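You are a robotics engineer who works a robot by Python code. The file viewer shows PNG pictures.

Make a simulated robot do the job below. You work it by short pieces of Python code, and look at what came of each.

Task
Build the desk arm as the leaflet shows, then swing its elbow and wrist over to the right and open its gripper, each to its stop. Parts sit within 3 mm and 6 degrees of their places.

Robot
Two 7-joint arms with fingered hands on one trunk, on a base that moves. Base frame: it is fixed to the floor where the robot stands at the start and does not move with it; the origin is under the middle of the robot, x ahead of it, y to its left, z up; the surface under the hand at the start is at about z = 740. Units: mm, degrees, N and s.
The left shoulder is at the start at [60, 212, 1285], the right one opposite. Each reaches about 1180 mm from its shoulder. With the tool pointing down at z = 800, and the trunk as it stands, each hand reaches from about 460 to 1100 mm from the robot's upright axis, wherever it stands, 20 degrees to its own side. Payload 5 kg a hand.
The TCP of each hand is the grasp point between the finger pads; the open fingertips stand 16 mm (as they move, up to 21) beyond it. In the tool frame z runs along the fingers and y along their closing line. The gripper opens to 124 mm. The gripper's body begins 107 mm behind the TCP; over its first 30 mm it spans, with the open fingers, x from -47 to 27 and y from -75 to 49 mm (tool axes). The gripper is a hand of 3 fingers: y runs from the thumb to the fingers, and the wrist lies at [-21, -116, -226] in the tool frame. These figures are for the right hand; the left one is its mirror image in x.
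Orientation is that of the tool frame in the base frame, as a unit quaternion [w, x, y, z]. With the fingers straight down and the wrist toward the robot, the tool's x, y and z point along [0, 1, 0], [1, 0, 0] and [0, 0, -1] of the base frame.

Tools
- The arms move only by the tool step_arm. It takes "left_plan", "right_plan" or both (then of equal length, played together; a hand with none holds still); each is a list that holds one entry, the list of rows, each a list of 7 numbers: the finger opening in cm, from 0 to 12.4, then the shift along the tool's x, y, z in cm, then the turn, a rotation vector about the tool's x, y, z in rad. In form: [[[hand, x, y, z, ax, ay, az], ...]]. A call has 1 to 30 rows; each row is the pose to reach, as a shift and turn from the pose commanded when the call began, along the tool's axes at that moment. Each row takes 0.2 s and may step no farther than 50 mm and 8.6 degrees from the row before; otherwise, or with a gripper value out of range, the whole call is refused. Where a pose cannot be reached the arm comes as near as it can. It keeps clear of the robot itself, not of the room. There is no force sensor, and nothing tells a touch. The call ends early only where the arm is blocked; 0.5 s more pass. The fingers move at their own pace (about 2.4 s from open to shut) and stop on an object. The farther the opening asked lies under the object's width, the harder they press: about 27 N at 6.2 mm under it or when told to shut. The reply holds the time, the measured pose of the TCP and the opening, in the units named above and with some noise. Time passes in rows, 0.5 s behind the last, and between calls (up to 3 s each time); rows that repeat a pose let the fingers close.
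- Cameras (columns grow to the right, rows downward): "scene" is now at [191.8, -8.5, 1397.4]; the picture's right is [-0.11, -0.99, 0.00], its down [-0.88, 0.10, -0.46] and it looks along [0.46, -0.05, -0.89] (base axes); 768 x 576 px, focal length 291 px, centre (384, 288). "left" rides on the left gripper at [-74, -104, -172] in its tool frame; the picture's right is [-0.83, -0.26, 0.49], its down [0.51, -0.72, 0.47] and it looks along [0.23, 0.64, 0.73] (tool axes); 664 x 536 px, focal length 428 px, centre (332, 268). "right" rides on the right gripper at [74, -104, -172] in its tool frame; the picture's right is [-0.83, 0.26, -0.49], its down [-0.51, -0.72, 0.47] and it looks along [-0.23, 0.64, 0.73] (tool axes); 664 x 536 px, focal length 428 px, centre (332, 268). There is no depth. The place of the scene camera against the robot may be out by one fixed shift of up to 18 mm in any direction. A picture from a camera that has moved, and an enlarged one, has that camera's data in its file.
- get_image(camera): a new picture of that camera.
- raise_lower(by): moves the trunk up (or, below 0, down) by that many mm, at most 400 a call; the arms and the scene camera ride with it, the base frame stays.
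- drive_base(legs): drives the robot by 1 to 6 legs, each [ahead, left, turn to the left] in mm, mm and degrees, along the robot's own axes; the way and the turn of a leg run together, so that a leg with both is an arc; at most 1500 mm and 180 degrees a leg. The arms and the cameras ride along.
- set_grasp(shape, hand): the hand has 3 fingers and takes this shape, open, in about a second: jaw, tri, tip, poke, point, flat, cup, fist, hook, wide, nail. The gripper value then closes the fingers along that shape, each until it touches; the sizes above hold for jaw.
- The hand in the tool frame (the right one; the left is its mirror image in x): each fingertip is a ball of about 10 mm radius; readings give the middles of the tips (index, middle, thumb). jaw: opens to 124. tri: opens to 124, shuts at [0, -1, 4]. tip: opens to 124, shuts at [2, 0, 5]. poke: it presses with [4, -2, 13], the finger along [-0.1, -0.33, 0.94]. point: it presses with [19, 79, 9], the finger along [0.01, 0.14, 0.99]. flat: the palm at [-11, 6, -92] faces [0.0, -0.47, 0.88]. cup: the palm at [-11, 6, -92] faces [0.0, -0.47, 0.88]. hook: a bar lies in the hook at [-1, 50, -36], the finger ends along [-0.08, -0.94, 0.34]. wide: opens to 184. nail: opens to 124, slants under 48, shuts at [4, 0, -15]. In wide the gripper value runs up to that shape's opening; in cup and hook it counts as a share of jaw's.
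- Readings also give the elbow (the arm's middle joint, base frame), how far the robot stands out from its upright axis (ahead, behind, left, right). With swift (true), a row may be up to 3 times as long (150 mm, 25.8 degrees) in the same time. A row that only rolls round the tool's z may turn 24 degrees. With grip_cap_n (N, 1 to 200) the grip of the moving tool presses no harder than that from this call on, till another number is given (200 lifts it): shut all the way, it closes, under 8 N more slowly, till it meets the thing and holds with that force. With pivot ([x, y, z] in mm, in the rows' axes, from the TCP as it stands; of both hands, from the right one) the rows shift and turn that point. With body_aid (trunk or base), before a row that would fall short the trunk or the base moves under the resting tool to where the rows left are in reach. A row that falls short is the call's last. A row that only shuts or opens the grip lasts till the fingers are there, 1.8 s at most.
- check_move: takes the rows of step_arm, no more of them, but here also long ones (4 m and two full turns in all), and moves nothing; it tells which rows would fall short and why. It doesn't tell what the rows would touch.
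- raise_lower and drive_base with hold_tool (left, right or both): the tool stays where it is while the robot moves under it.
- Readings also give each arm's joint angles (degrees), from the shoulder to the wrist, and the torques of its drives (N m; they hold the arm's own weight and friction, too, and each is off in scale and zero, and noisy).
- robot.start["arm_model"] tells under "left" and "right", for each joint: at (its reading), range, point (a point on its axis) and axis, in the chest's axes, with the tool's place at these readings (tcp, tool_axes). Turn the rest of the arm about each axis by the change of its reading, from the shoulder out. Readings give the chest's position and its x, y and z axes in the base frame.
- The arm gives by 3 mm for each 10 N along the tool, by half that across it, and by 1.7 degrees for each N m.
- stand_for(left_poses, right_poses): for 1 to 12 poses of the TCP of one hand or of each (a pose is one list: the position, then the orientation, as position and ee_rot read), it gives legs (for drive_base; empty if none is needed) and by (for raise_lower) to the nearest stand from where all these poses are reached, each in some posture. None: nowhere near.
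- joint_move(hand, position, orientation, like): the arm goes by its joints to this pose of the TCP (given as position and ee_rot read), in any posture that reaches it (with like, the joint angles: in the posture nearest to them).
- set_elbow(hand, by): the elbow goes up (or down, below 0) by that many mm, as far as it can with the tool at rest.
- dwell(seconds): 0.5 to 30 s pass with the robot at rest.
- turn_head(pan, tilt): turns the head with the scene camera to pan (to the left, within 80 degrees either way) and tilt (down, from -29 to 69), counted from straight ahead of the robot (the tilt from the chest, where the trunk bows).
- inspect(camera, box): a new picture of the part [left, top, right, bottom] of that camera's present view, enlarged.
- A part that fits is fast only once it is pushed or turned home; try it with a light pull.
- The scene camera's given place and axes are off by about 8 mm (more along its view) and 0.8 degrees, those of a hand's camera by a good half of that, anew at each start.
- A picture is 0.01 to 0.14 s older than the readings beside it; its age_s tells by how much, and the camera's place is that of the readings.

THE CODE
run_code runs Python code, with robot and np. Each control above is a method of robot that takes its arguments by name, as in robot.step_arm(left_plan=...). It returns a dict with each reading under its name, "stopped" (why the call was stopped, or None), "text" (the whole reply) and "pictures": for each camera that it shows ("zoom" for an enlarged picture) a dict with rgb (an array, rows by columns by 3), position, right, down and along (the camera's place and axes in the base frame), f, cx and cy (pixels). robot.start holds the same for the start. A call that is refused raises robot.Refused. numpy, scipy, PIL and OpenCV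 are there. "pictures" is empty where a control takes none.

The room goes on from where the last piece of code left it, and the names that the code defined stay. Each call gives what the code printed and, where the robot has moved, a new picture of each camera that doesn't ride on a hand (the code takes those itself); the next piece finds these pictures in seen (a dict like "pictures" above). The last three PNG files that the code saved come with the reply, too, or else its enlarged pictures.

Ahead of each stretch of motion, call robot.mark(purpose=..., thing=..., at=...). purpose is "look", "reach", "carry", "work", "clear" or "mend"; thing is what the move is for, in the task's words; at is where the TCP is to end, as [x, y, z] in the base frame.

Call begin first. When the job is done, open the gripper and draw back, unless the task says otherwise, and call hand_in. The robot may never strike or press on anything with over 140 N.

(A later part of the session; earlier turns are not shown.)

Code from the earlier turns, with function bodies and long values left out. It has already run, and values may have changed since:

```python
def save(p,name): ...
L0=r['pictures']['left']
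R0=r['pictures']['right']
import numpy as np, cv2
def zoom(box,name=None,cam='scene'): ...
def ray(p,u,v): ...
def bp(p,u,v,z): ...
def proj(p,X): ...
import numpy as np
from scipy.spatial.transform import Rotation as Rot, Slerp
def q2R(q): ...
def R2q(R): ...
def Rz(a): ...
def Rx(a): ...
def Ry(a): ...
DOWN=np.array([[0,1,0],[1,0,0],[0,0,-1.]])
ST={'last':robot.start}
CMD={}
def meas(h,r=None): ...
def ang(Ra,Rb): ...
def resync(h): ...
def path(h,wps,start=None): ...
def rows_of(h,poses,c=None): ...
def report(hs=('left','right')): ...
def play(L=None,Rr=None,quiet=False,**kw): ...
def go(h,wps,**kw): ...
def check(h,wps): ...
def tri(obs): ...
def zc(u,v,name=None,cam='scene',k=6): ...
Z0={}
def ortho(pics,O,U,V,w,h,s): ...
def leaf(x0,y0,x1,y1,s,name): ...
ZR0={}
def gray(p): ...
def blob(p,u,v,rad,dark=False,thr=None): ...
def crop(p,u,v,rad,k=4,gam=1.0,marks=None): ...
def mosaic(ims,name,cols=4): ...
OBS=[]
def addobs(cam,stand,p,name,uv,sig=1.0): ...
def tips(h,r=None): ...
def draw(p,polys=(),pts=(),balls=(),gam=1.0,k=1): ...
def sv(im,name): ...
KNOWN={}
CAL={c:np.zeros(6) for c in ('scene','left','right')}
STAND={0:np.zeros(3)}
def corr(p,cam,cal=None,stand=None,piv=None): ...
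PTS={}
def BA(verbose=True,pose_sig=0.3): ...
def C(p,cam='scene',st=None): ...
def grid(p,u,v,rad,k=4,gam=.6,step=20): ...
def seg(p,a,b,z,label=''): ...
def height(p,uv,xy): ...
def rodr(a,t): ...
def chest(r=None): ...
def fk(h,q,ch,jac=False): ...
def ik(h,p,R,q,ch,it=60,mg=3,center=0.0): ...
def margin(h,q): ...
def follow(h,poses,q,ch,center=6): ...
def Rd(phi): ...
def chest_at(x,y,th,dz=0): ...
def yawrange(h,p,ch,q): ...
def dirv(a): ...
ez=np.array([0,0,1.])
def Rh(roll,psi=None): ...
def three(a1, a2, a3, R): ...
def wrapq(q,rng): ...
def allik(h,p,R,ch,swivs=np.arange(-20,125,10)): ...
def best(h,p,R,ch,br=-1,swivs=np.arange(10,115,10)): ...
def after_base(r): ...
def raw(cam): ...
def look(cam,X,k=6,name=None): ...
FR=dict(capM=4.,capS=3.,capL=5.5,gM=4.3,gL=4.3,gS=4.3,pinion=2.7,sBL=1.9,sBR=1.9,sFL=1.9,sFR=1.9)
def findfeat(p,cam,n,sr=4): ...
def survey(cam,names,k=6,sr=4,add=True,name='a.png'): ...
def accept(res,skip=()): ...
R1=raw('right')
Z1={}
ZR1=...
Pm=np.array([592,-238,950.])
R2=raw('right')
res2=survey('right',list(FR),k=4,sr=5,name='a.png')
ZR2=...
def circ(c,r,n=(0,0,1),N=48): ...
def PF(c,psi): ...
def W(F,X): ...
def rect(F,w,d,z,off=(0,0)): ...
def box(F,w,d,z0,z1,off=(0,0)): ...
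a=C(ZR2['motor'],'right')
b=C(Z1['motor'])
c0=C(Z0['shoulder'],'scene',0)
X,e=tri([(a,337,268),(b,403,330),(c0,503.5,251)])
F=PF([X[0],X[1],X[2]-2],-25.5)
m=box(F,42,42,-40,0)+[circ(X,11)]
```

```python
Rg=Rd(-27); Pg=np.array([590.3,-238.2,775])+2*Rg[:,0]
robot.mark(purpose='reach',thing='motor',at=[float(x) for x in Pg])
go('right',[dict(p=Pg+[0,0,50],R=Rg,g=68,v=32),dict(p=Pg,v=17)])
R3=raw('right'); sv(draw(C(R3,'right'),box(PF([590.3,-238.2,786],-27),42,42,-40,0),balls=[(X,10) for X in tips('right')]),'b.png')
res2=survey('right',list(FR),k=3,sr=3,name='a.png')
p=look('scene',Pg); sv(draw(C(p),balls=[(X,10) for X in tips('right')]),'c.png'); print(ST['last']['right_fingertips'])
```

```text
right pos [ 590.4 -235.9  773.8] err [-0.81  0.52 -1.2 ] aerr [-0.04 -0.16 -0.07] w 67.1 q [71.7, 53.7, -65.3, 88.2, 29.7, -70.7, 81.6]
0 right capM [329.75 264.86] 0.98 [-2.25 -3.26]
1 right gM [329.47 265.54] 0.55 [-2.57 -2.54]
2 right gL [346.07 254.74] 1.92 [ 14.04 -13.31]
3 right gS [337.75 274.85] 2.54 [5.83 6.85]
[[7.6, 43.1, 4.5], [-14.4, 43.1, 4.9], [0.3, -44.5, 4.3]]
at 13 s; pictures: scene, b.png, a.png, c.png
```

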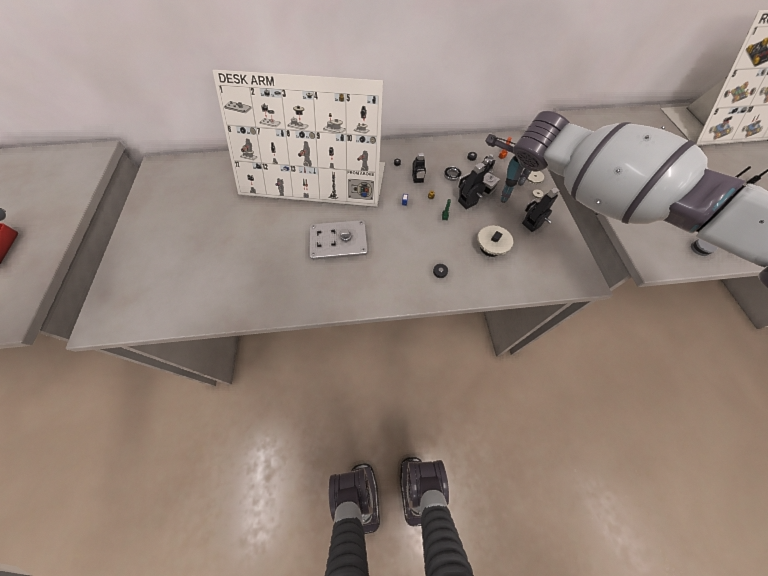

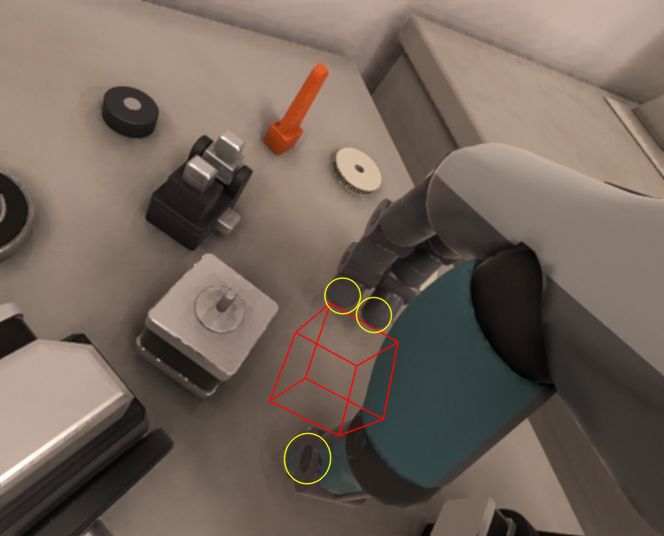

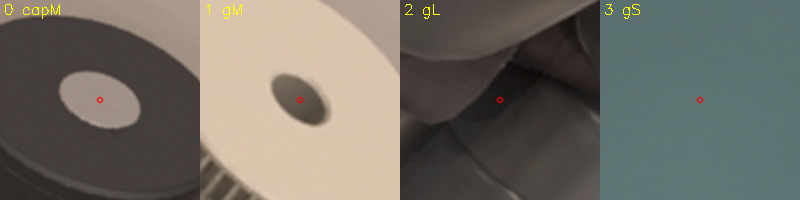

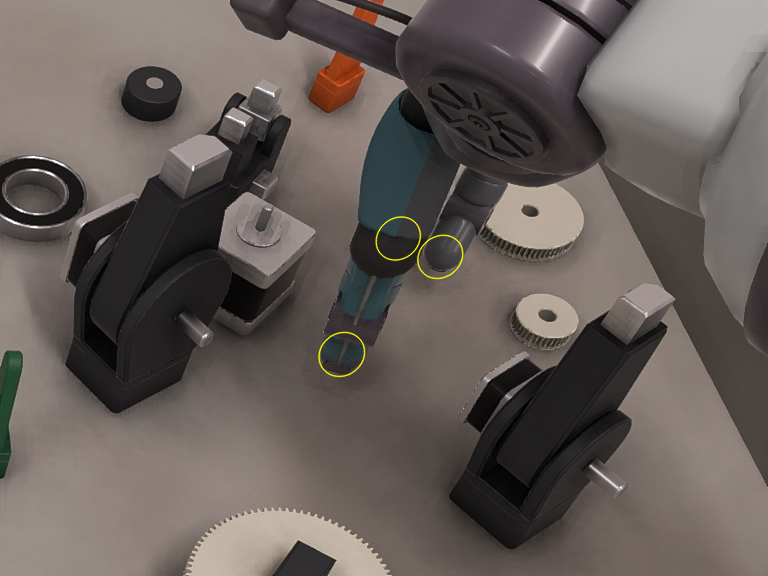

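```python
accept(res2,skip=(2,3)); BA(False)
ZR3={'motor':look('right',[610,-178,775],3,'a.png')}; Z2={'motor':look('scene',[610,-178,775],6,'b.png')}
def rewarp(p,q,z):
    # picture p as seen from picture q's window (same camera place)
    ys,xs=np.mgrid[:q['rgb'].shape[0],:q['rgb'].shape[1]]+.5
    d=q['along']+q['right']*((xs-q['cx'])/q['f'])[...,None]+q['down']*((ys-q['cy'])/q['f'])[...,None]
    X=q['position']+d*((z-q['position'][2])/d[...,2])[...,None]; uv=(proj(p,X)-.5).astype(np.float32)
    return cv2.remap(p['rgb'],uv[...,0],uv[...,1],cv2.INTER_LINEAR)
def diffim(p,q,z=770):
    a=rewarp(p,q,z).mean(2); b=q['rgb'].mean(2); return np.clip(np.stack([a,b,b],-1)*1.5,0,255).astype(np.uint8)
sv(diffim(Z1['motor'],Z2['motor']),'c.png')
print(ST['last']['text'])
```

```text
scene [-6.2   5.15 10.8   0.44 -0.01  0.28] +- [1.83 1.47 1.01 0.1  0.1  0.1 ]
left [-0.71 -2.21  3.08  0.32 -0.22 -0.14] +- [2.21 1.51 3.63 0.31 0.31 0.35]
right [ 0.85 -2.78 -0.15  0.14  0.1   0.14] +- [0.95 0.85 1.24 0.1  0.11 0.12]
stands {0: array([-2.51,  0.01, -0.01]), 1: array([0., 0., 0.])} rms 0.3472974122635684
clock: 13.0
left_position: [41.9, 597.9, 1089.1]
left_ee_rot: [0.0, 0.621, 0.784, 0.0]
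left_gripper_width: 123.4
left_shape: jaw
left_fingertips: [[-8.8, 70.3, 3.6], [16.4, 72.5, 5.2], [-0.1, -71.9, 1.9]]
left_joint angles: [11.3, 50.9, 44.7, 136.0, 65.1, -100.4, 14.7]
left_joint torques: [11.04, 28.6, 12.49, 1.13, -0.14, 1.08, 0.17]
left_elbow: [-392.1, 598.0, 1000.4]
right_position: [590.4, -235.9, 773.8]
right_ee_rot: [0.001, 0.853, 0.522, 0.001]
right_gripper_width: 67.1
right_shape: jaw
right_fingertips: [[7.6, 43.1, 4.5], [-14.4, 43.1, 4.9], [0.3, -44.5, 4.3]]
right_joint angles: [71.7, 53.7, -65.3, 88.2, 29.7, -70.7, 81.6]
right_joint torques: [33.72, 15.62, 17.57, 4.92, -1.23, 0.42, 0.07]
right_elbow: [147.7, -482.8, 1091.6]
right joints allow a turn about the tool's z of: [130.0, -170.0]
trunk travel left (down, up): [-475.0, 88.0]
robot x, y, heading: [-278.5, 8.0, 13.3]
stands out: [859.0, 260.0, 686.0, 668.0]
chest position: [-238.8, 18.6, 1294.1]
chest axes: [[0.8967, 0.2124, -0.3884], [-0.2304, 0.9731, 0.0], [0.3779, 0.0895, 0.9215]]
head pan, tilt: [-6.4, 62.7]
at 13 s; pictures: a.png, b.png, c.png
```

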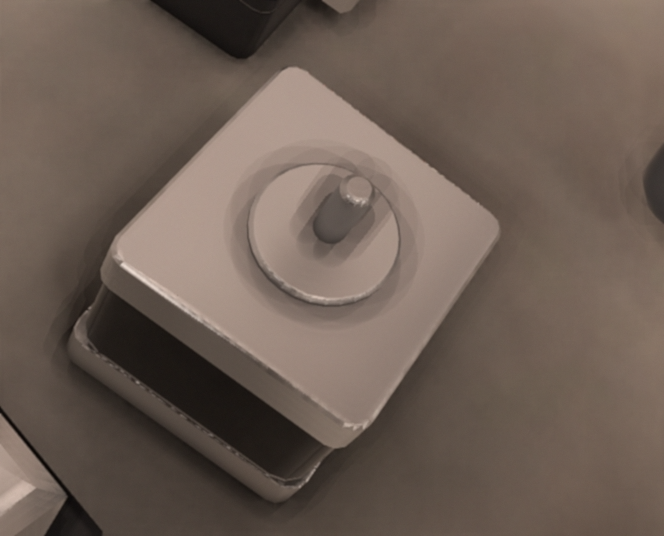

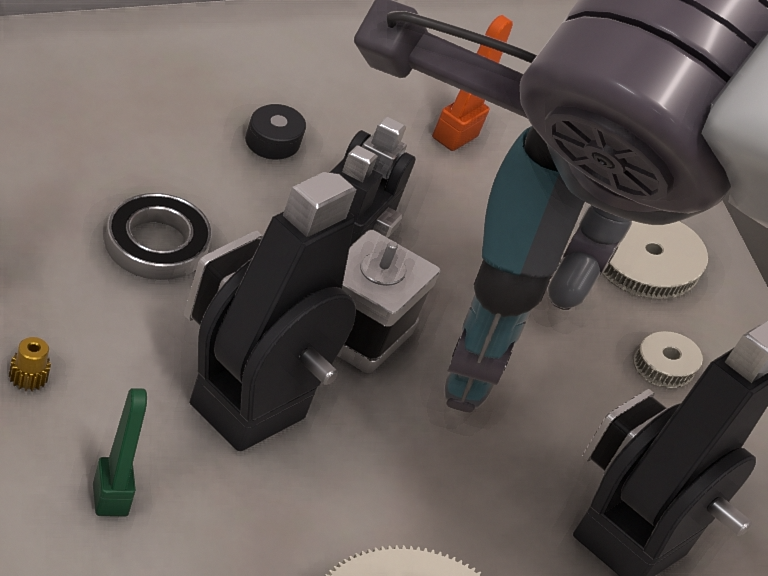

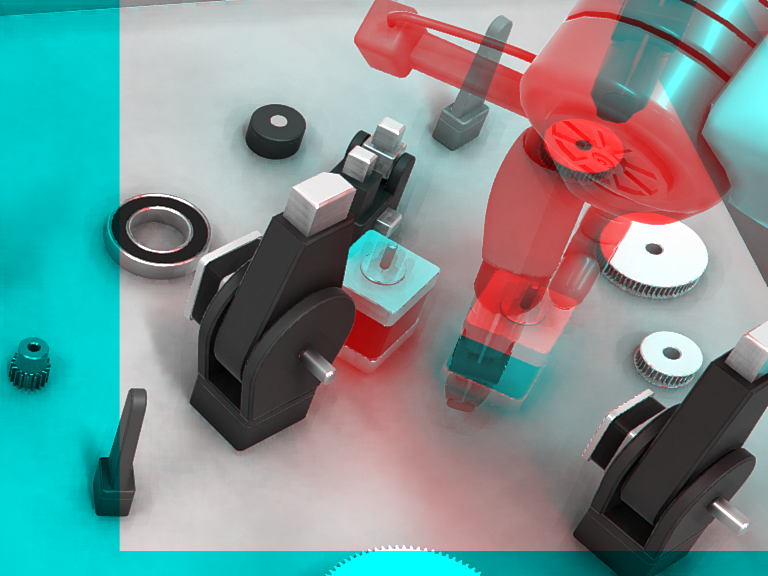

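```python
a=C(ZR3['motor'],'right'); b=C(Z2['motor'])
print(tri([(a,356,189),(b,392.5,246)])); X,e=tri([(a,324,232),(b,383.5,266)]); print(X,e)
for u,v in [((291,63),(503,225)),((503,225),(357,436)),((108,252),(357,436)),((108,252),(291,63))]: seg(a,u,v,X[2]-2)
# shoulder link now
c0=C(Z0['shoulder'],'scene',0); ZT=745
Xs,e=tri([(c0,255,231),(C(Z1['motor']),202,214),(C(Z1['mid']),567,128)]); print('shoulder peg top',Xs,e)
print('axle tip',tri([(c0,308.5,399),(C(Z1['motor']),209,400),(C(Z1['mid']),577,313)]))
sv(draw(C(ZR2['sh'],'right'),pts=[Xs]),'a.png')
```

```text
(array([ 611.12, -174.23,  799.02]), [0.3, 0.3])
[ 609.43 -173.14  788.47] [0.4, 0.4]
: A[ 637.44 -169.12] B[ 613.73 -200.97] len 39.7 dir -126.7
: A[ 613.73 -200.97] B[ 581.43 -176.95] len 40.3 dir 143.4
: A[ 605.34 -145.38] B[ 581.43 -176.95] len 39.6 dir -127.1
: A[ 605.34 -145.38] B[ 637.44 -169.12] len 39.9 dir -36.5
shoulder peg top [ 549.33 -116.62  876.71] [0.6, 0.2, 0.7]
axle tip (array([ 520.95, -140.69,  802.  ]), [0.4, 0.4, 0.3])
at 13 s; pictures: a.png
```

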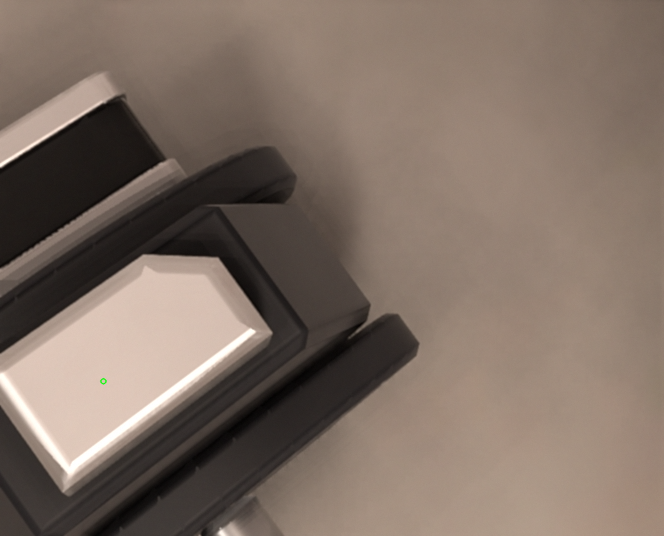

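```python
Rg=Rd(53); Pg=np.array([609.5,-173.2,775])+2*Rg[:,0]
p0=CMD['right']['p']
wp=[dict(p=p0+[0,0,55],R=Rd(-3),v=25),dict(p=[600,-205,842],R=Rd(29)),dict(p=Pg+[0,0,55],R=Rg),dict(p=Pg,v=18)]
check('right',wp)
robot.mark(purpose='mend',thing='motor',at=[float(x) for x in Pg])
go('right',wp)
R4=raw('right'); sv(draw(C(R4,'right'),box(PF([609.5,-173.2,786],-37),42,42,-40,0),balls=[(X,10) for X in tips('right')]),'b.png')
res2=survey('right',list(FR),k=3,sr=3,name='a.png')
```

```text
every row is in reach
right fingertips at the last pose, as now bent (base frame): [[627.0, -133.0, 770.0], [646.0, -147.0, 770.0], [581.0, -207.0, 771.0]]
right pos [ 608.7 -170.6  773.5] err [ 0.8  1.4 -1.5] aerr [ 0.11 -0.04 -0.09] w 67.2 q [77.5, 52.0, -68.2, 71.6, 91.2, -43.5, -32.0]
0 right capM [336.33 258.22] 2.02 [ 4.29 -9.8 ]
1 right capS [326.32 153.07] 4.9 [-5.66  7.44]
2 right pinion [344.99 287.6 ] 0.76 [12.86 19.46]
at 16 s; pictures: scene, b.png, a.png
```

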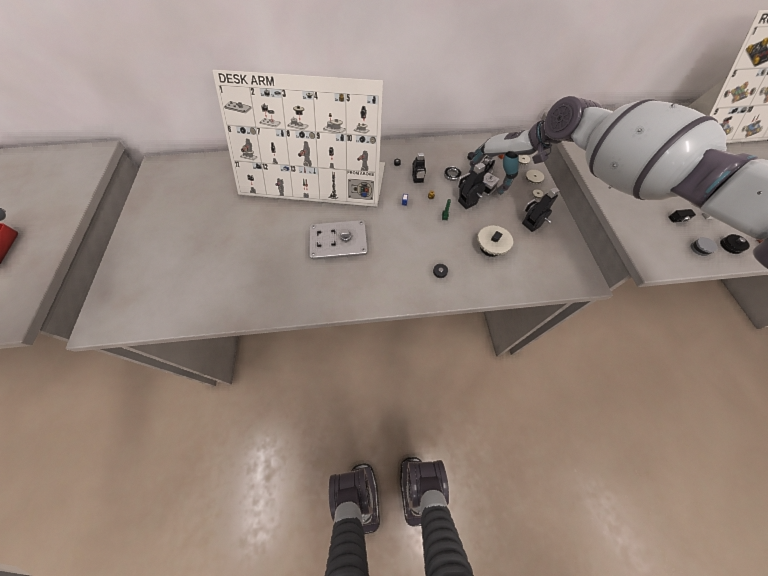

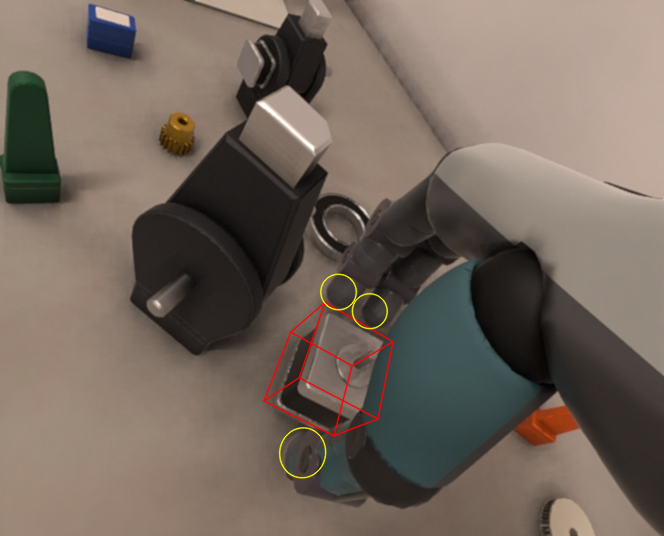

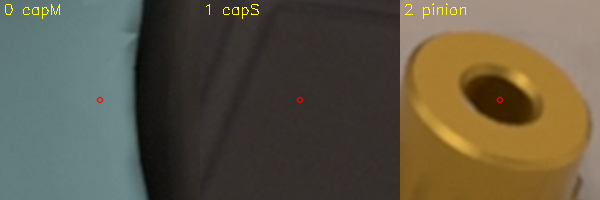

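```python
R5=raw('right'); print(R4['position'],R5['position'],R4['along']*1000,R5['along']*1000,R4['age_s'],R5['age_s'])
CAMT=np.array([74,-104,-172.])
for p,P,R in [(R0,*meas('right',robot.start)),(R4,*meas('right')),(R5,*meas('right'))]:
    print(R.T@(p['position']-P),R.T@p['right']*1000,R.T@p['along']*1000)
sv(draw(C(R5,'right'),box(PF([609.5,-173.2,786],-37),42,42,-40,0),balls=[(X,10) for X in tips('right')]),'b.png')
res2=survey('right',['pinion'],k=3,sr=5,name='a.png')
```

```text
[ 486.7 -210.8  947.3] [ 486.7 -210.8  947.3] [ 573.7  371.7 -729.8] [ 573.7  371.7 -729.8] 0.08 0.08
[  75.94 -104.94 -172.44] [-829.3   261.4  -493.74] [-232.03  642.73  730.06]
[  73.19 -105.31 -173.95] [-829.37  260.71 -494.13] [-233.97  641.09  730.87]
[  73.19 -105.31 -173.95] [-829.37  260.71 -494.13] [-233.97  641.09  730.87]
0 right pinion [345.06 287.62] 0.77 [12.93 19.48]
at 16 s; pictures: b.png, a.png
```

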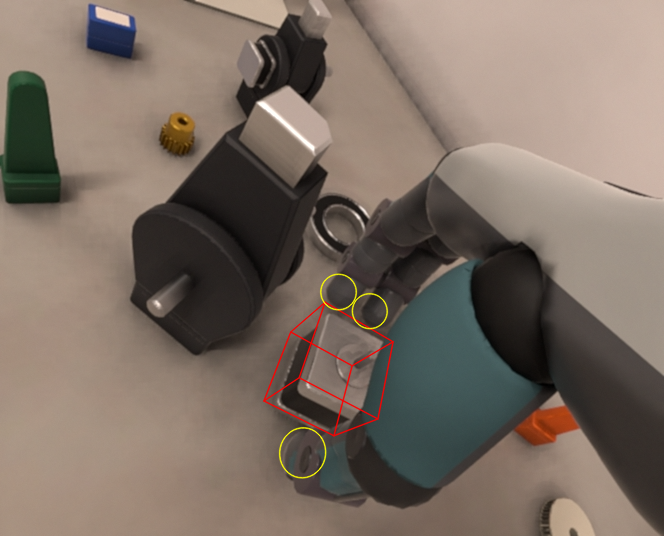

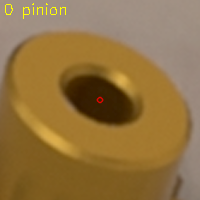

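```python
def camR(p):
    Rc=np.stack([p['right'],p['down'],p['along']],1); u,_,vt=np.linalg.svd(Rc); return u@vt
RC0=DOWN.T@camR(R0)
for p,P,Pc in [(R0,[600.2,-241.1,1040.2],None),(ZR0['a'],[599.9,-241.1,1040.4],None),(R1,[360.2,-86.1,1039.8],None),(R2,[592,-237.7,950.6],Pm),(R3,[590.4,-235.9,773.8],np.array([591.21,-236.42,775])),(R4,[608.7,-170.6,773.5],Pg)]:
    Rt=camR(p)@RC0.T; t=p['position']-Rt@CAMT
    print('cam-derived tcp',t,'minus reading',t-P,'minus cmd',None if Pc is None else t-Pc,'yaw',np.degrees(np.arctan2(Rt[1,1],Rt[0,1])).round(2),'z',Rt[:,2]*57.3)
p,R,pts=fk('right',ST['last']['right_joint angles'],chest()); print(p)
```

```text
cam-derived tcp [ 599.5 -239.4 1040.9] minus reading [-0.7  1.7  0.7] minus cmd None yaw -0.0 z [  0.    0.  -57.3]
cam-derived tcp [ 599.25 -239.4  1040.99] minus reading [-0.65  1.7   0.59] minus cmd None yaw -0.01 z [  0.02   0.04 -57.3 ]
cam-derived tcp [ 359.52  -85.37 1039.35] minus reading [-0.68  0.73 -0.45] minus cmd None yaw 13.28 z [ -0.03  -0.01 -57.3 ]
cam-derived tcp [ 590.63 -237.68  949.92] minus reading [-1.37  0.02 -0.68] minus cmd [-1.37  0.32 -0.08] yaw -25.21 z [ -0.28   0.19 -57.3 ]
cam-derived tcp [ 590.7  -234.96  775.05] minus reading [0.3  0.94 1.25] minus cmd [-0.51  1.46  0.05] yaw -27.17 z [  0.09   0.12 -57.3 ]
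cam-derived tcp [ 608.93 -172.64  775.61] minus reading [ 0.23 -2.04  2.11] minus cmd [ 1.03 -0.64  0.61] yaw 52.81 z [  0.14   0.02 -57.3 ]
[ 609.63 -172.46  775.18]
at 16 s; pictures: none, as the robot has not moved
```

```python
accept(res2)
ZR4={'blue':look('right',[535,65,765],6),'green':look('right',[488,-52,775],3),'axle':look('right',[521,-141,802],4),'motor':look('right',[609,-173,785],4),'wr':look('right',[632,32,810],5)}
def whitecentroid(p,u,v,rad):
    im=p['rgb'].astype(float); g=im[...,0]; q=dict(p); q['rgb']=np.repeat(g[...,None],3,2); return blob(q,u,v,rad,thr=(g[int(v),int(u)]+35)/2)
ims=[]
Xb=np.array([532,65,768.])
for cam,st,p,uv in [('scene',0,Z0['wrist'],(255,412)),('scene',1,Z1['mid'],(120,315)),('right',1,ZR1['wr'],None),('right',1,ZR4['blue'],None)]:
    if uv is None: uv=proj(C(p,cam),Xb)
    c,a=whitecentroid(p,uv[0],uv[1],130); print(c,a); ims.append(crop(p,c[0],c[1],140,1.2,1,[c])); 
    addobs(cam,st,p,'blue',c,1.5)
mosaic(ims,'a.png'); mosaic([ZR4['axle']['rgb'],ZR4['motor']['rgb']],'b.png'); mosaic([ZR4['green']['rgb'],ZR4['wr']['rgb']],'c.png')
```

```text
[255.53 412.7 ] 991
[120.32 315.32] 590
[132.01 340.27] 1818
[310.4   99.34] 12523
at 16 s; pictures: a.png, b.png, c.png
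```

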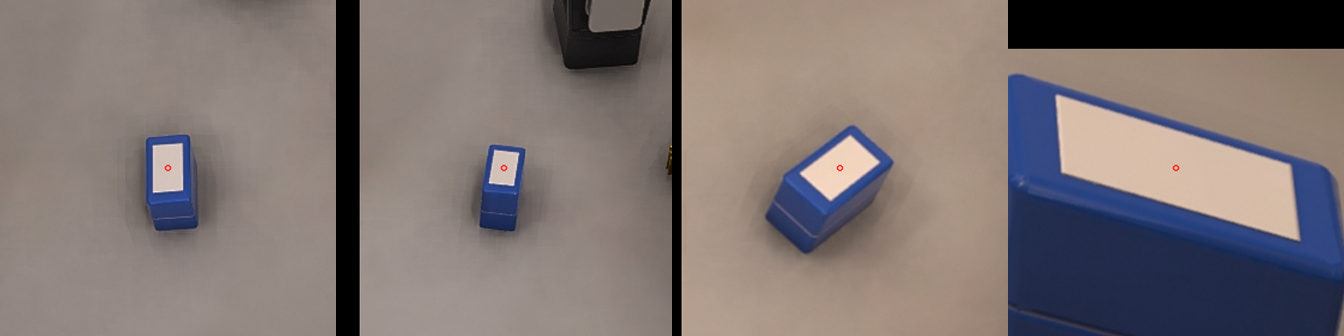

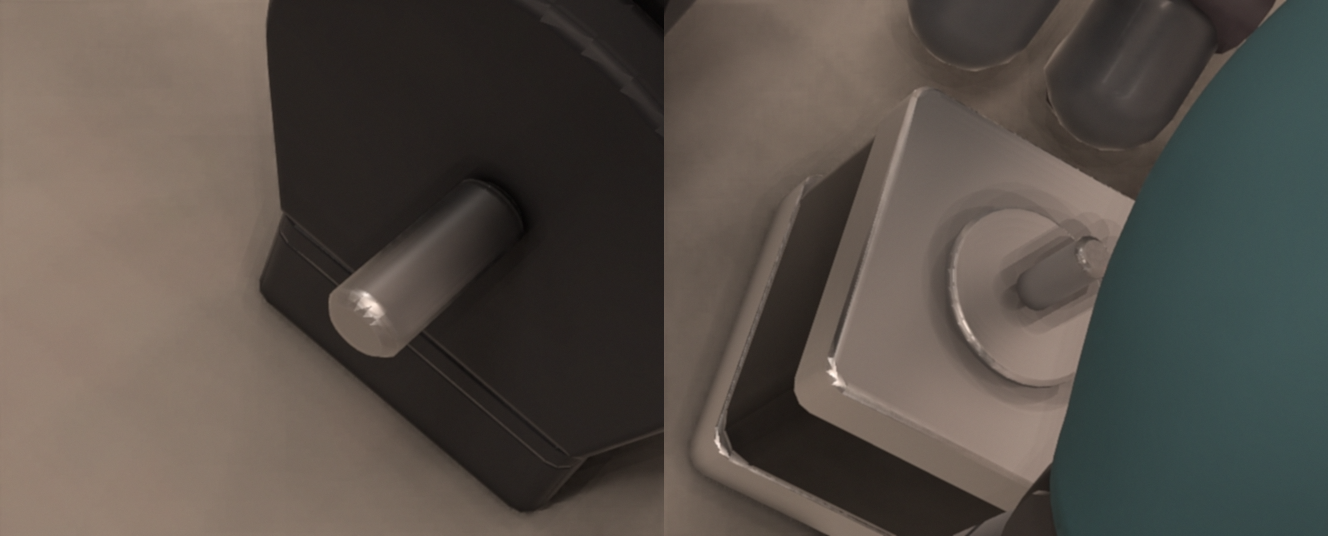

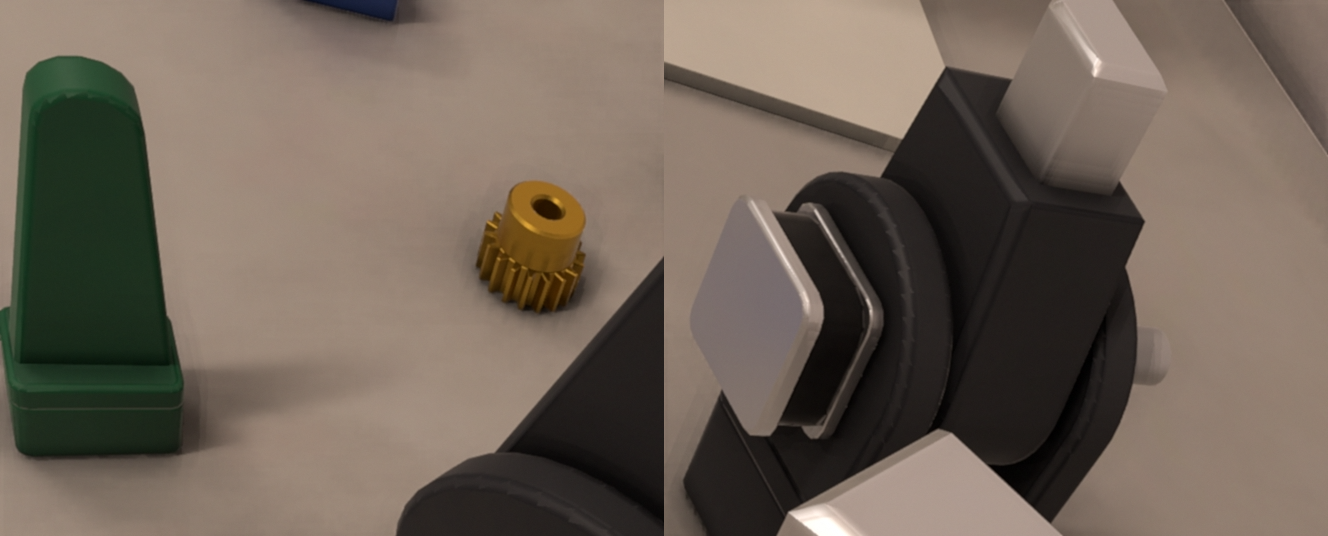

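```python
addobs('right',1,ZR4['axle'],'shAx',(361,325),3); addobs('scene',0,Z0['shoulder'],'shAx',(309,400),1.5); addobs('scene',1,Z1['motor'],'shAx',(210,401),1.5)
addobs('right',1,ZR4['motor'],'m2tip',(429,254),2); addobs('right',1,ZR3['motor'],'m2tip',(356,189),1.5); addobs('scene',1,Z2['motor'],'m2tip',(392.5,246),1.5)
addobs('right',1,ZR2['motor'],'m1tip',(366,246),1.5); addobs('right',0,ZR0['b'],'m1tip',(257,402),1.5); addobs('scene',0,Z0['shoulder'],'m1tip',(511.5,231.5),1.5); addobs('scene',1,Z1['motor'],'m1tip',(415,310),1.5)
READ=[(R0['position'],[600.2,-241.1,1040.2]),(ZR0['a']['position'],[599.9,-241.1,1040.4]),(R1['position'],[360.2,-86.1,1039.8]),(R2['position'],[592,-237.7,950.6]),(R3['position'],[590.4,-235.9,773.8]),(R4['position'],[608.7,-170.6,773.5])]
import copy
sav=copy.deepcopy((CAL,STAND,PTS))
print('--- camera place'); BA(False); A_=copy.deepcopy((CAL,STAND,PTS))
for o in OBS:
    if o['cam']=='right':
        o.setdefault('pos0',o['p']['position'].copy())
        P=min(READ,key=lambda t:np.linalg.norm(t[0]-o['pos0']))[1]
        o['pos1']=np.array(P)+camR(o['p'])@RC0.T@CAMT; o['p']['position']=o['pos1']
print('--- reading'); BA(True); B_=copy.deepcopy((CAL,STAND,PTS))
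```

```text
--- camera place
scene [-8.77  4.64 11.92  0.43  0.1   0.4 ] +- [1.39 1.39 0.87 0.09 0.09 0.08]
left [-1.36 -2.31  4.22  0.4  -0.33 -0.17] +- [2.23 1.53 3.82 0.32 0.32 0.35]
right [-0.02 -3.96  2.01  0.03  0.18  0.23] +- [0.5  0.55 0.85 0.06 0.07 0.1 ]
stands {0: array([-2.19, -0.77, -0.02]), 1: array([0., 0., 0.])} rms 0.38873834143806413
--- reading
scene [-3.78  4.88 10.77  0.31 -0.08  0.15] +- [1.4  1.4  0.87 0.09 0.09 0.08]
left [-0.1  -2.14  3.09  0.27 -0.19 -0.12] +- [2.16 1.48 3.6  0.3  0.31 0.34]
right [ 1.11 -3.94  0.65 -0.07 -0.02 -0.08] +- [0.51 0.55 0.86 0.06 0.07 0.1 ]
stands {0: array([-1.3 ,  0.5 ,  0.03]), 1: array([ 0.,  0., -0.])} rms 0.5031193832425859
blue [532.27  64.3  763.65] +- [0.56 0.59 0.85]
capL [304.87 -46.72 755.57] +- [0.71 0.56 1.74]
capM [ 750.32 -135.6   754.8 ] +- [1.05 0.5  1.3 ]
capS [691.54 102.04 756.87] +- [2.   0.69 2.09]
frameTR [635.07 151.17 980.29] +- [2.61 1.14 2.65]
gL [ 679.79 -326.01  750.87] +- [0.72 0.62 1.25]
gM [ 755.34 -298.18  750.74] +- [0.86 0.67 1.23]
gS [ 606.26 -325.86  750.99] +- [0.62 0.58 1.27]
leafTR [ 651.29  141.23 1006.58] +- [3.24 1.09 2.81]
m1tip [ 593.16 -240.3   796.82] +- [0.62 0.54 1.38]
m2tip [ 610.47 -174.46  798.95] +- [0.64 0.36 1.2 ]
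pinion [562.27 -11.75 761.54] +- [0.5  0.48 0.89]
sBL [403.82 305.94 755.57] +- [1.11 0.95 1.34]
sBR [432.89 177.81 755.57] +- [0.98 0.75 1.34]
sFL [314.42 285.66 755.58] +- [1.04 0.98 1.35]
sFR [343.48 157.53 755.57] +- [0.92 0.76 1.35]
shAx [ 523.39 -143.    797.04] +- [0.56 0.45 1.15]
at 16 s; pictures: none, as the robot has not moved
```

```python
for o in OBS:
    if o['cam']=='right': o['p']['position']=o['pos0']
RCM={'right':RC0,'left':DOWN.T@camR(L0)}; CAMTS={'right':CAMT,'left':CAMT*[-1,1,1]}
print(RC0.T, RCM['left'].T)
def toolp(p,h='right'):
    R=camR(p)@RCM[h].T; return p['position']-R@CAMTS[h],R
def tool(h='right'): return toolp(raw(h),h)
def tips(h,r=None,p=None):
    r=r or ST['last']; P,R=toolp(p or raw(h),h); return P+np.array(r[h+'_fingertips'])@R.T
for h,p in (('right',R0),('left',L0)):
    for i,X in enumerate(tips(h,robot.start,p)): KNOWN[f'{h}tip{i}_0']=(X,0.7)
for i,X in enumerate(tips('right',robot.start,ZR0['c'])[:2]): KNOWN[f'righttip{i}_1']=(X,0.7)
CAL.update(A_[0]); STAND.update(A_[1]); PTS.update(A_[2]); BA()
def report(hs=('left','right')):
    r=ST['last']
    for h in hs:
        p,R=tool(h)
        print(h,'tcp',p,'err',p-CMD[h]['p'],'(read',np.array(r[h+'_position'])-CMD[h]['p'],') aerr',np.degrees(Rot.from_matrix(R@CMD[h]['R'].T).as_rotvec()),'w',r[h+'_gripper_width'],'q',np.round(r[h+'_joint angles']))
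    if r.get('stopped'): print('STOPPED',r['stopped'])
report()
sv(draw(C(ZR4['motor'],'right'),box(PF([PTS['m2tip'][0],PTS['m2tip'][1],PTS['m2tip'][2]-14],-37),42,42,-40,0),balls=[(X,10) for X in tips('right')]),'a.png')
```

```text
[[-0.83  0.26 -0.49]
 [-0.51 -0.72  0.47]
 [-0.23  0.64  0.73]] [[-0.83 -0.26  0.49]
 [ 0.51 -0.72  0.47]
 [ 0.23  0.64  0.73]]
scene [-8.96  4.45 12.28  0.37  0.14  0.3 ] +- [1.39 1.38 0.87 0.09 0.09 0.08]
left [-1.25 -1.63  4.15  0.38 -0.28 -0.18] +- [2.21 1.5  3.8  0.32 0.32 0.35]
right [-0.34 -4.1   2.23 -0.01  0.16  0.13] +- [0.5  0.55 0.85 0.06 0.07 0.1 ]
stands {0: array([-2.08, -0.49, -0.02]), 1: array([0., 0., 0.])} rms 0.4220762761093187
blue [533.71  65.49 763.52] +- [0.55 0.59 0.84]
capL [306.01 -44.56 754.77] +- [0.71 0.57 1.73]
capM [ 749.72 -135.35  756.41] +- [1.02 0.49 1.3 ]
capS [692.52 102.47 757.07] +- [1.99 0.68 2.06]
frameTR [635.08 151.58 980.95] +- [2.67 1.14 2.69]
gL [ 678.92 -324.88  752.06] +- [0.72 0.61 1.25]
gM [ 754.53 -297.27  752.12] +- [0.9  0.67 1.23]
gS [ 605.82 -324.53  751.85] +- [0.6  0.57 1.27]
leafTR [ 651.14  141.69 1007.17] +- [3.32 1.1  2.87]
m1tip [ 592.97 -239.17  797.5 ] +- [0.62 0.53 1.39]
m2tip [ 613.6  -174.52  796.19] +- [0.63 0.36 1.16]
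pinion [563.78 -10.65 760.77] +- [0.49 0.48 0.88]
sBL [406.71 307.88 753.85] +- [1.11 0.95 1.33]
sBR [435.25 179.6  753.85] +- [0.98 0.75 1.33]
sFL [317.22 287.97 753.85] +- [1.03 0.98 1.33]
sFR [345.76 159.7  753.85] +- [0.92 0.76 1.33]
shAx [ 524.61 -142.36  795.28] +- [0.56 0.47 1.21]
left tcp [  41.11  599.68 1089.96] err [-1.19  1.78  1.06] (read [-0.5 -0.1  0.3] ) aerr [ 0.14 -0.02  0.08] w 123.4 q [  11.   51.   45.  136.   65. -100.   15.]
right tcp [ 608.93 -172.64  775.61] err [ 1.03 -0.64  0.61] (read [ 0.8  1.4 -1.5] ) aerr [ 0.02 -0.14 -0.19] w 67.2 q [ 78.  52. -68.  72.  91. -44. -32.]
at 16 s; pictures: a.png
```

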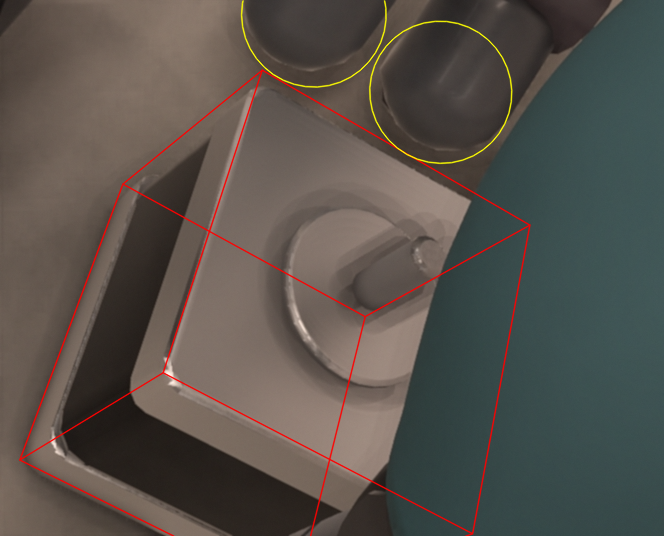

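```python
robot.mark(purpose='reach',thing='motor',at=[float(x) for x in Pg])
go('right',[dict(g=32,n=3)]); print(ST['last']['right_fingertips'])
def plateframe():
    c=np.mean([PTS[n] for n in ('sBL','sBR','sFL','sFR')],0); d=PTS['sBL']-PTS['sBR']+PTS['sFL']-PTS['sFR']; psi=np.degrees(np.arctan2(d[1],d[0]))-90
    return PF(c,psi),psi
FP,PSI=plateframe(); print(FP[0],PSI)
def loc(F,X): return (np.array(X)-F[0])@F[1]
a=C(Z1['plate']); b=C(Z0['plate'],'scene',0)
X,e=tri([(a,370.8,241.3),(b,344.3,213.8)]); print('BR top outer',loc(FP,X),e)
X,e=tri([(a,376,337.6),(b,370.8,345.3)]); print('FR bottom outer',loc(FP,X),e)
for uv in [(263.2,250.3),(370.8,241.3)]: print(loc(FP,bp(a,*uv,FP[0][2]+4)))
X,e=tri([(a,413,265),(b,395,263)]); print('post FL top',loc(FP,X),e)
X,e=tri([(a,451.5,262),(b,445,246)]); print('post FR top',loc(FP,X),e)
H1=look('right',CMD['right']['p'],3,'a.png')
```

```text
right tcp [ 608.37 -170.37  774.52] err [ 0.46  1.62 -0.48] (read [ 0.8 -0.  -0.7] ) aerr [ 0.   -0.15 -0.19] w 35.2 q [ 78.  52. -68.  72.  91. -43. -32.]
[[8.0, 26.5, 5.7], [-15.8, 27.3, 4.7], [0.7, -30.4, 3.2]]
[376.24 233.79 753.85] 12.54601871621233
BR top outer [-6.93 24.31  4.42] [0.1, 0.1]
FR bottom outer [ -7.05 -23.96  -2.75] [0.0, 0.0]
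[-55.56  24.62   4.  ]
[-7.07 24.73  4.  ]
post FL top [13.55 -7.32 24.63] [0.1, 0.1]
post FR top [30.4  -6.47 23.24] [0.3, 0.3]
at 18 s; pictures: scene, a.png
```

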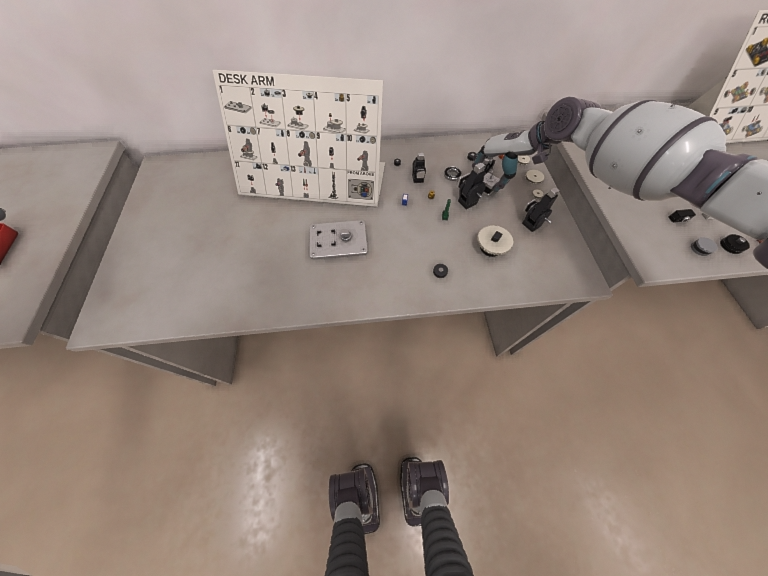

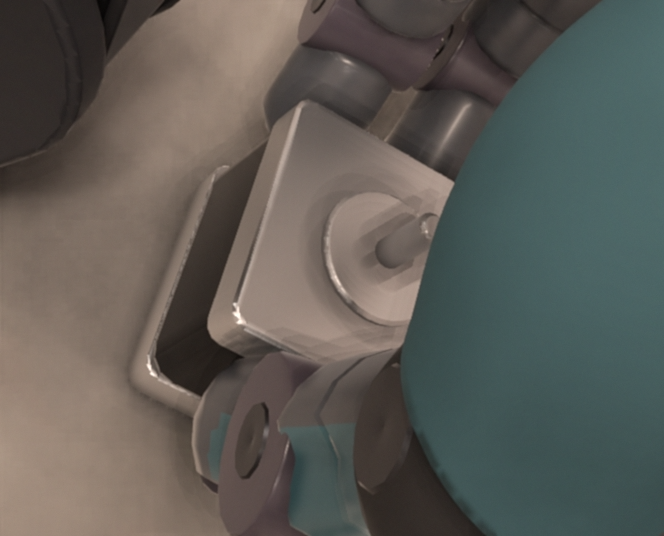

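```python
def bez(pts,n=60):
    pts=np.array(pts,float); t=np.linspace(0,1,n)[:,None]; from math import comb; k=len(pts)-1
    return sum(comb(k,i)*t**i*(1-t)**(k-i)*pts[i] for i in range(k+1))
def rounded(pts,r=40):
    pts=[np.array(p,float) for p in pts]; out=[pts[0]]
    for a,b,c in zip(pts,pts[1:],pts[2:]):
        la,lc=np.linalg.norm(b-a),np.linalg.norm(c-b); d=min(r,la/2,lc/2)
        out+=list(bez([b+(a-b)*d/la,b,b+(c-b)*d/lc],10))
    out.append(pts[-1]); return np.array(out)
def flow(h,pts,Rs=None,g=None,rs=(0.15,0.85),gs=(0.1,0.6),r=45,vmax=44,v0=14,v1=12,acc=11,wmax=7.5):
    """rounded path through pts with eased speed; turns through the orientations Rs over the share rs of the way; opening ramps over gs"""
    c=CMD[h]; P=rounded([c['p']]+list(pts),r); s=np.r_[0,np.cumsum(np.linalg.norm(np.diff(P,axis=0),axis=1))]; L=s[-1]
    Rs=[c['R']]+list(Rs or []); an=np.r_[0,np.cumsum([ang(a,b) for a,b in zip(Rs,Rs[1:])])]; tot=an[-1]
    a,b=(rs[0]*L,rs[1]*L) if rs[1]<=1 and rs[1]>0 else (rs[0],L+rs[1])
    sl=Slerp(an/tot,Rot.from_matrix(np.array(Rs))) if tot>1e-3 else None
    ss=np.linspace(0,L,2000); v=np.minimum(vmax,np.minimum(np.sqrt(v0**2+2*acc*ss),np.sqrt(v1**2+2*acc*(L-ss))))
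    if tot>1e-3: v=np.where((ss>=a-1)&(ss<=b+1),np.minimum(v,wmax*(b-a)/tot),v)
    T=np.r_[0,np.cumsum(np.diff(ss)/v[1:])]; n=int(np.ceil(T[-1])); out=[]
    for i in range(1,n+1):
        x=np.interp(T[-1]*i/n,T,ss); p=np.array([np.interp(x,s,P[:,k]) for k in range(3)])
        R=sl(np.clip((x-a)/(b-a),0,1)).as_matrix() if sl else c['R']
        gg=c['g'] if g is None else (c['g'] if x<gs[0]*L else g)
        out.append((p,R,gg))
    return out
def chk(h,ps):
    if len(ps)>30: ps=[ps[int(i)] for i in np.linspace(0,len(ps)-1,30).round()]
    r=robot.check_move(**{h+'_plan':[rows_of(h,ps)]}); t=r['text']; print(t.split('\n')[0] if t.startswith('every') else t); return t.startswith('every')
def fl(x): return [round(float(a),1) for a in x]
def do(ps,purpose,thing,h='right',**kw):
    if not chk(h,ps): return None
    robot.mark(purpose=purpose,thing=thing,at=fl(ps[-1][0]))
    return play(**{('L' if h=='left' else 'Rr'):ps},**kw)
eb=dirv(PSI); er=dirv(PSI-90)
Rp=Rd(PSI); Pp=W(FP,[-31.3,0,0]); Pp[2]=801; Pp=Pp-Rp@[-4,-1.5,0]
p0=CMD['right']['p']
ps=flow('right',[[p0[0],p0[1],945],[470,90,930],[Pp[0],Pp[1],880],Pp],[Rp],rs=(150,-90),r=40); print(len(ps))
do(ps,'carry','motor')
H1=raw('right'); save(H1,'a.png'); Sx=look('scene',Pp-[0,0,25],6,'b.png'); res=survey('right',['sBL','sBR','sFL','sFR'],k=3,sr=5,name='c.png')
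```

```text
19
every row is in reach
right tcp [369.74 270.51 798.69] err [-0.29  1.94 -2.31] (read [ 0.67  1.43 -1.3 ] ) aerr [-0.08  0.19 -0.1 ] w 35.6 q [ 79.  20. -82. 100.  22. -84.  79.]
0 right sBL [323.87 265.13] 0.66 [-8.21 -2.89]
1 right sBR [327.9  289.42] 0.23 [-4.12 21.46]
2 right sFL [319.72 292.75] 0.93 [-12.37  -0.81]
at 23 s; pictures: scene, a.png, b.png, c.png
```

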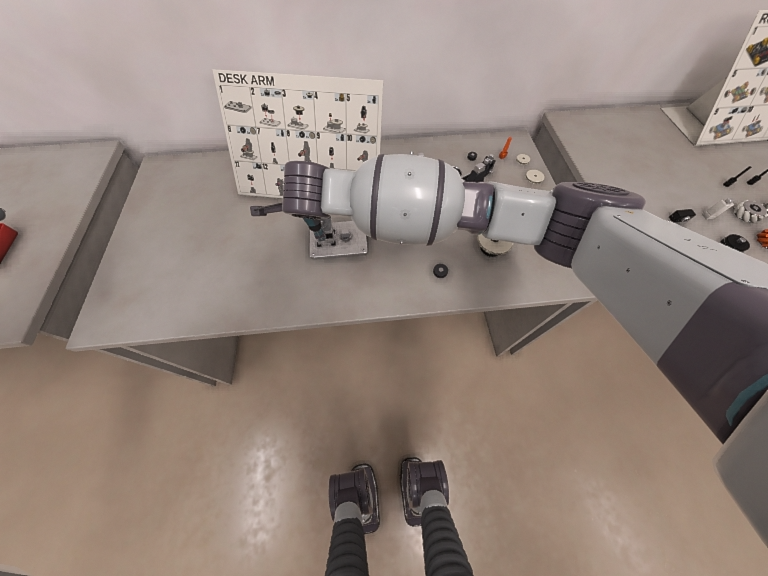

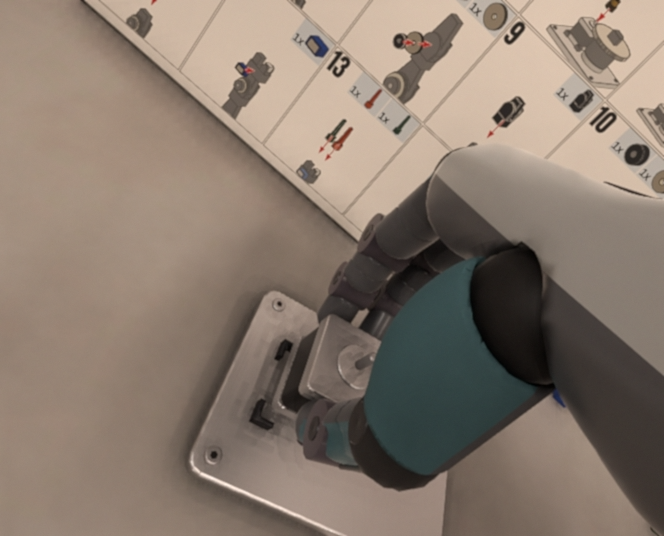

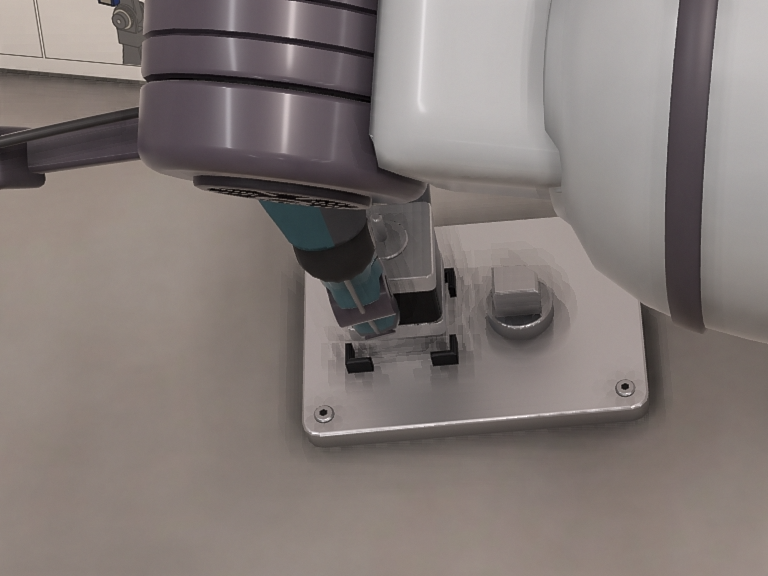

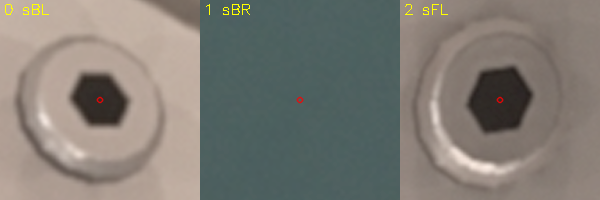

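```python
print('left',tool('left')[0],ST['last']['left_position'])
accept(res,skip=(1,)); rs=survey('scene',['sFL','sFR'],k=6,sr=3,name='c.png'); accept(rs); BA(False); FP,PSI=plateframe(); print(FP[0],PSI)
def brackets(F):
    out=[]
    for sx in (-1,1):
        for sy in (-1,1):
            for z in (4.4,):
                out.append((W(F,[[-31.3+sx*a,sy*b,z] for a,b in [(24.3,24.3),(13,24.3),(13,21.3),(21.3,21.3),(21.3,13),(24.3,13),(24.3,24.3)]]),1))
    return out+[(circ(W(F,[a*65.7,b*45.8,0]),1.9),1) for a in (-1,1) for b in (-1,1)]
Hz=look('right',Pp-[0,0,30],2.6)
P,R=tool()
def rrect(F,w,d,z,r=3,off=(0,0)):
    pts=[]
    for k,(a,b) in enumerate([(1,1),(-1,1),(-1,-1),(1,-1)]):
        for t in np.radians(np.linspace(0,90,6)+90*k): pts.append([off[0]+a*(w/2-r)+r*np.cos(t),off[1]+b*(d/2-r)+r*np.sin(t),z])
    return W(F,pts+[pts[0]])
def motor(F): return [rrect(F,42,42,0),rrect(F,42,42,40),(circ(W(F,[0,0,42]),11),2),(circ(W(F,[0,0,54]),2.5),2)]
Fm=PF(P+R@[-4,-1.5,32.5],PSI)
print(loc(FP,Fm[0]))
sv(draw(C(Hz,'right'),brackets(FP)+motor(Fm),gam=.7,k=1.7),'a.png'); sv(draw(C(Sx),brackets(FP)+motor(Fm),gam=.7,k=4)[700:1750,1150:2300],'b.png')
```

```text
left [  41.17  599.93 1089.71] [41.9, 598.1, 1088.9]
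0 scene sFL [383.45 288.3 ] 0.67 [-0.43  0.27]
1 scene sFR [384.   288.16] 0.75 [-0.04  0.1 ]
scene [-9.37  5.26 11.2   0.36  0.12  0.26] +- [1.18 1.32 0.72 0.09 0.08 0.05]
left [-1.84 -0.71  4.31  0.34 -0.32 -0.17] +- [2.22 1.42 3.83 0.31 0.32 0.35]
right [-0.18 -3.84  2.5   0.02  0.06  0.12] +- [0.49 0.5  0.81 0.05 0.05 0.06]
stands {0: array([-1.55, -0.73, -0.04]), 1: array([ 0., -0.,  0.])} rms 0.4634873524641264
[375.99 235.04 752.39] 12.586314457274582
[-31.96   0.01  13.81]
at 23 s; pictures: c.png, a.png, b.png
```

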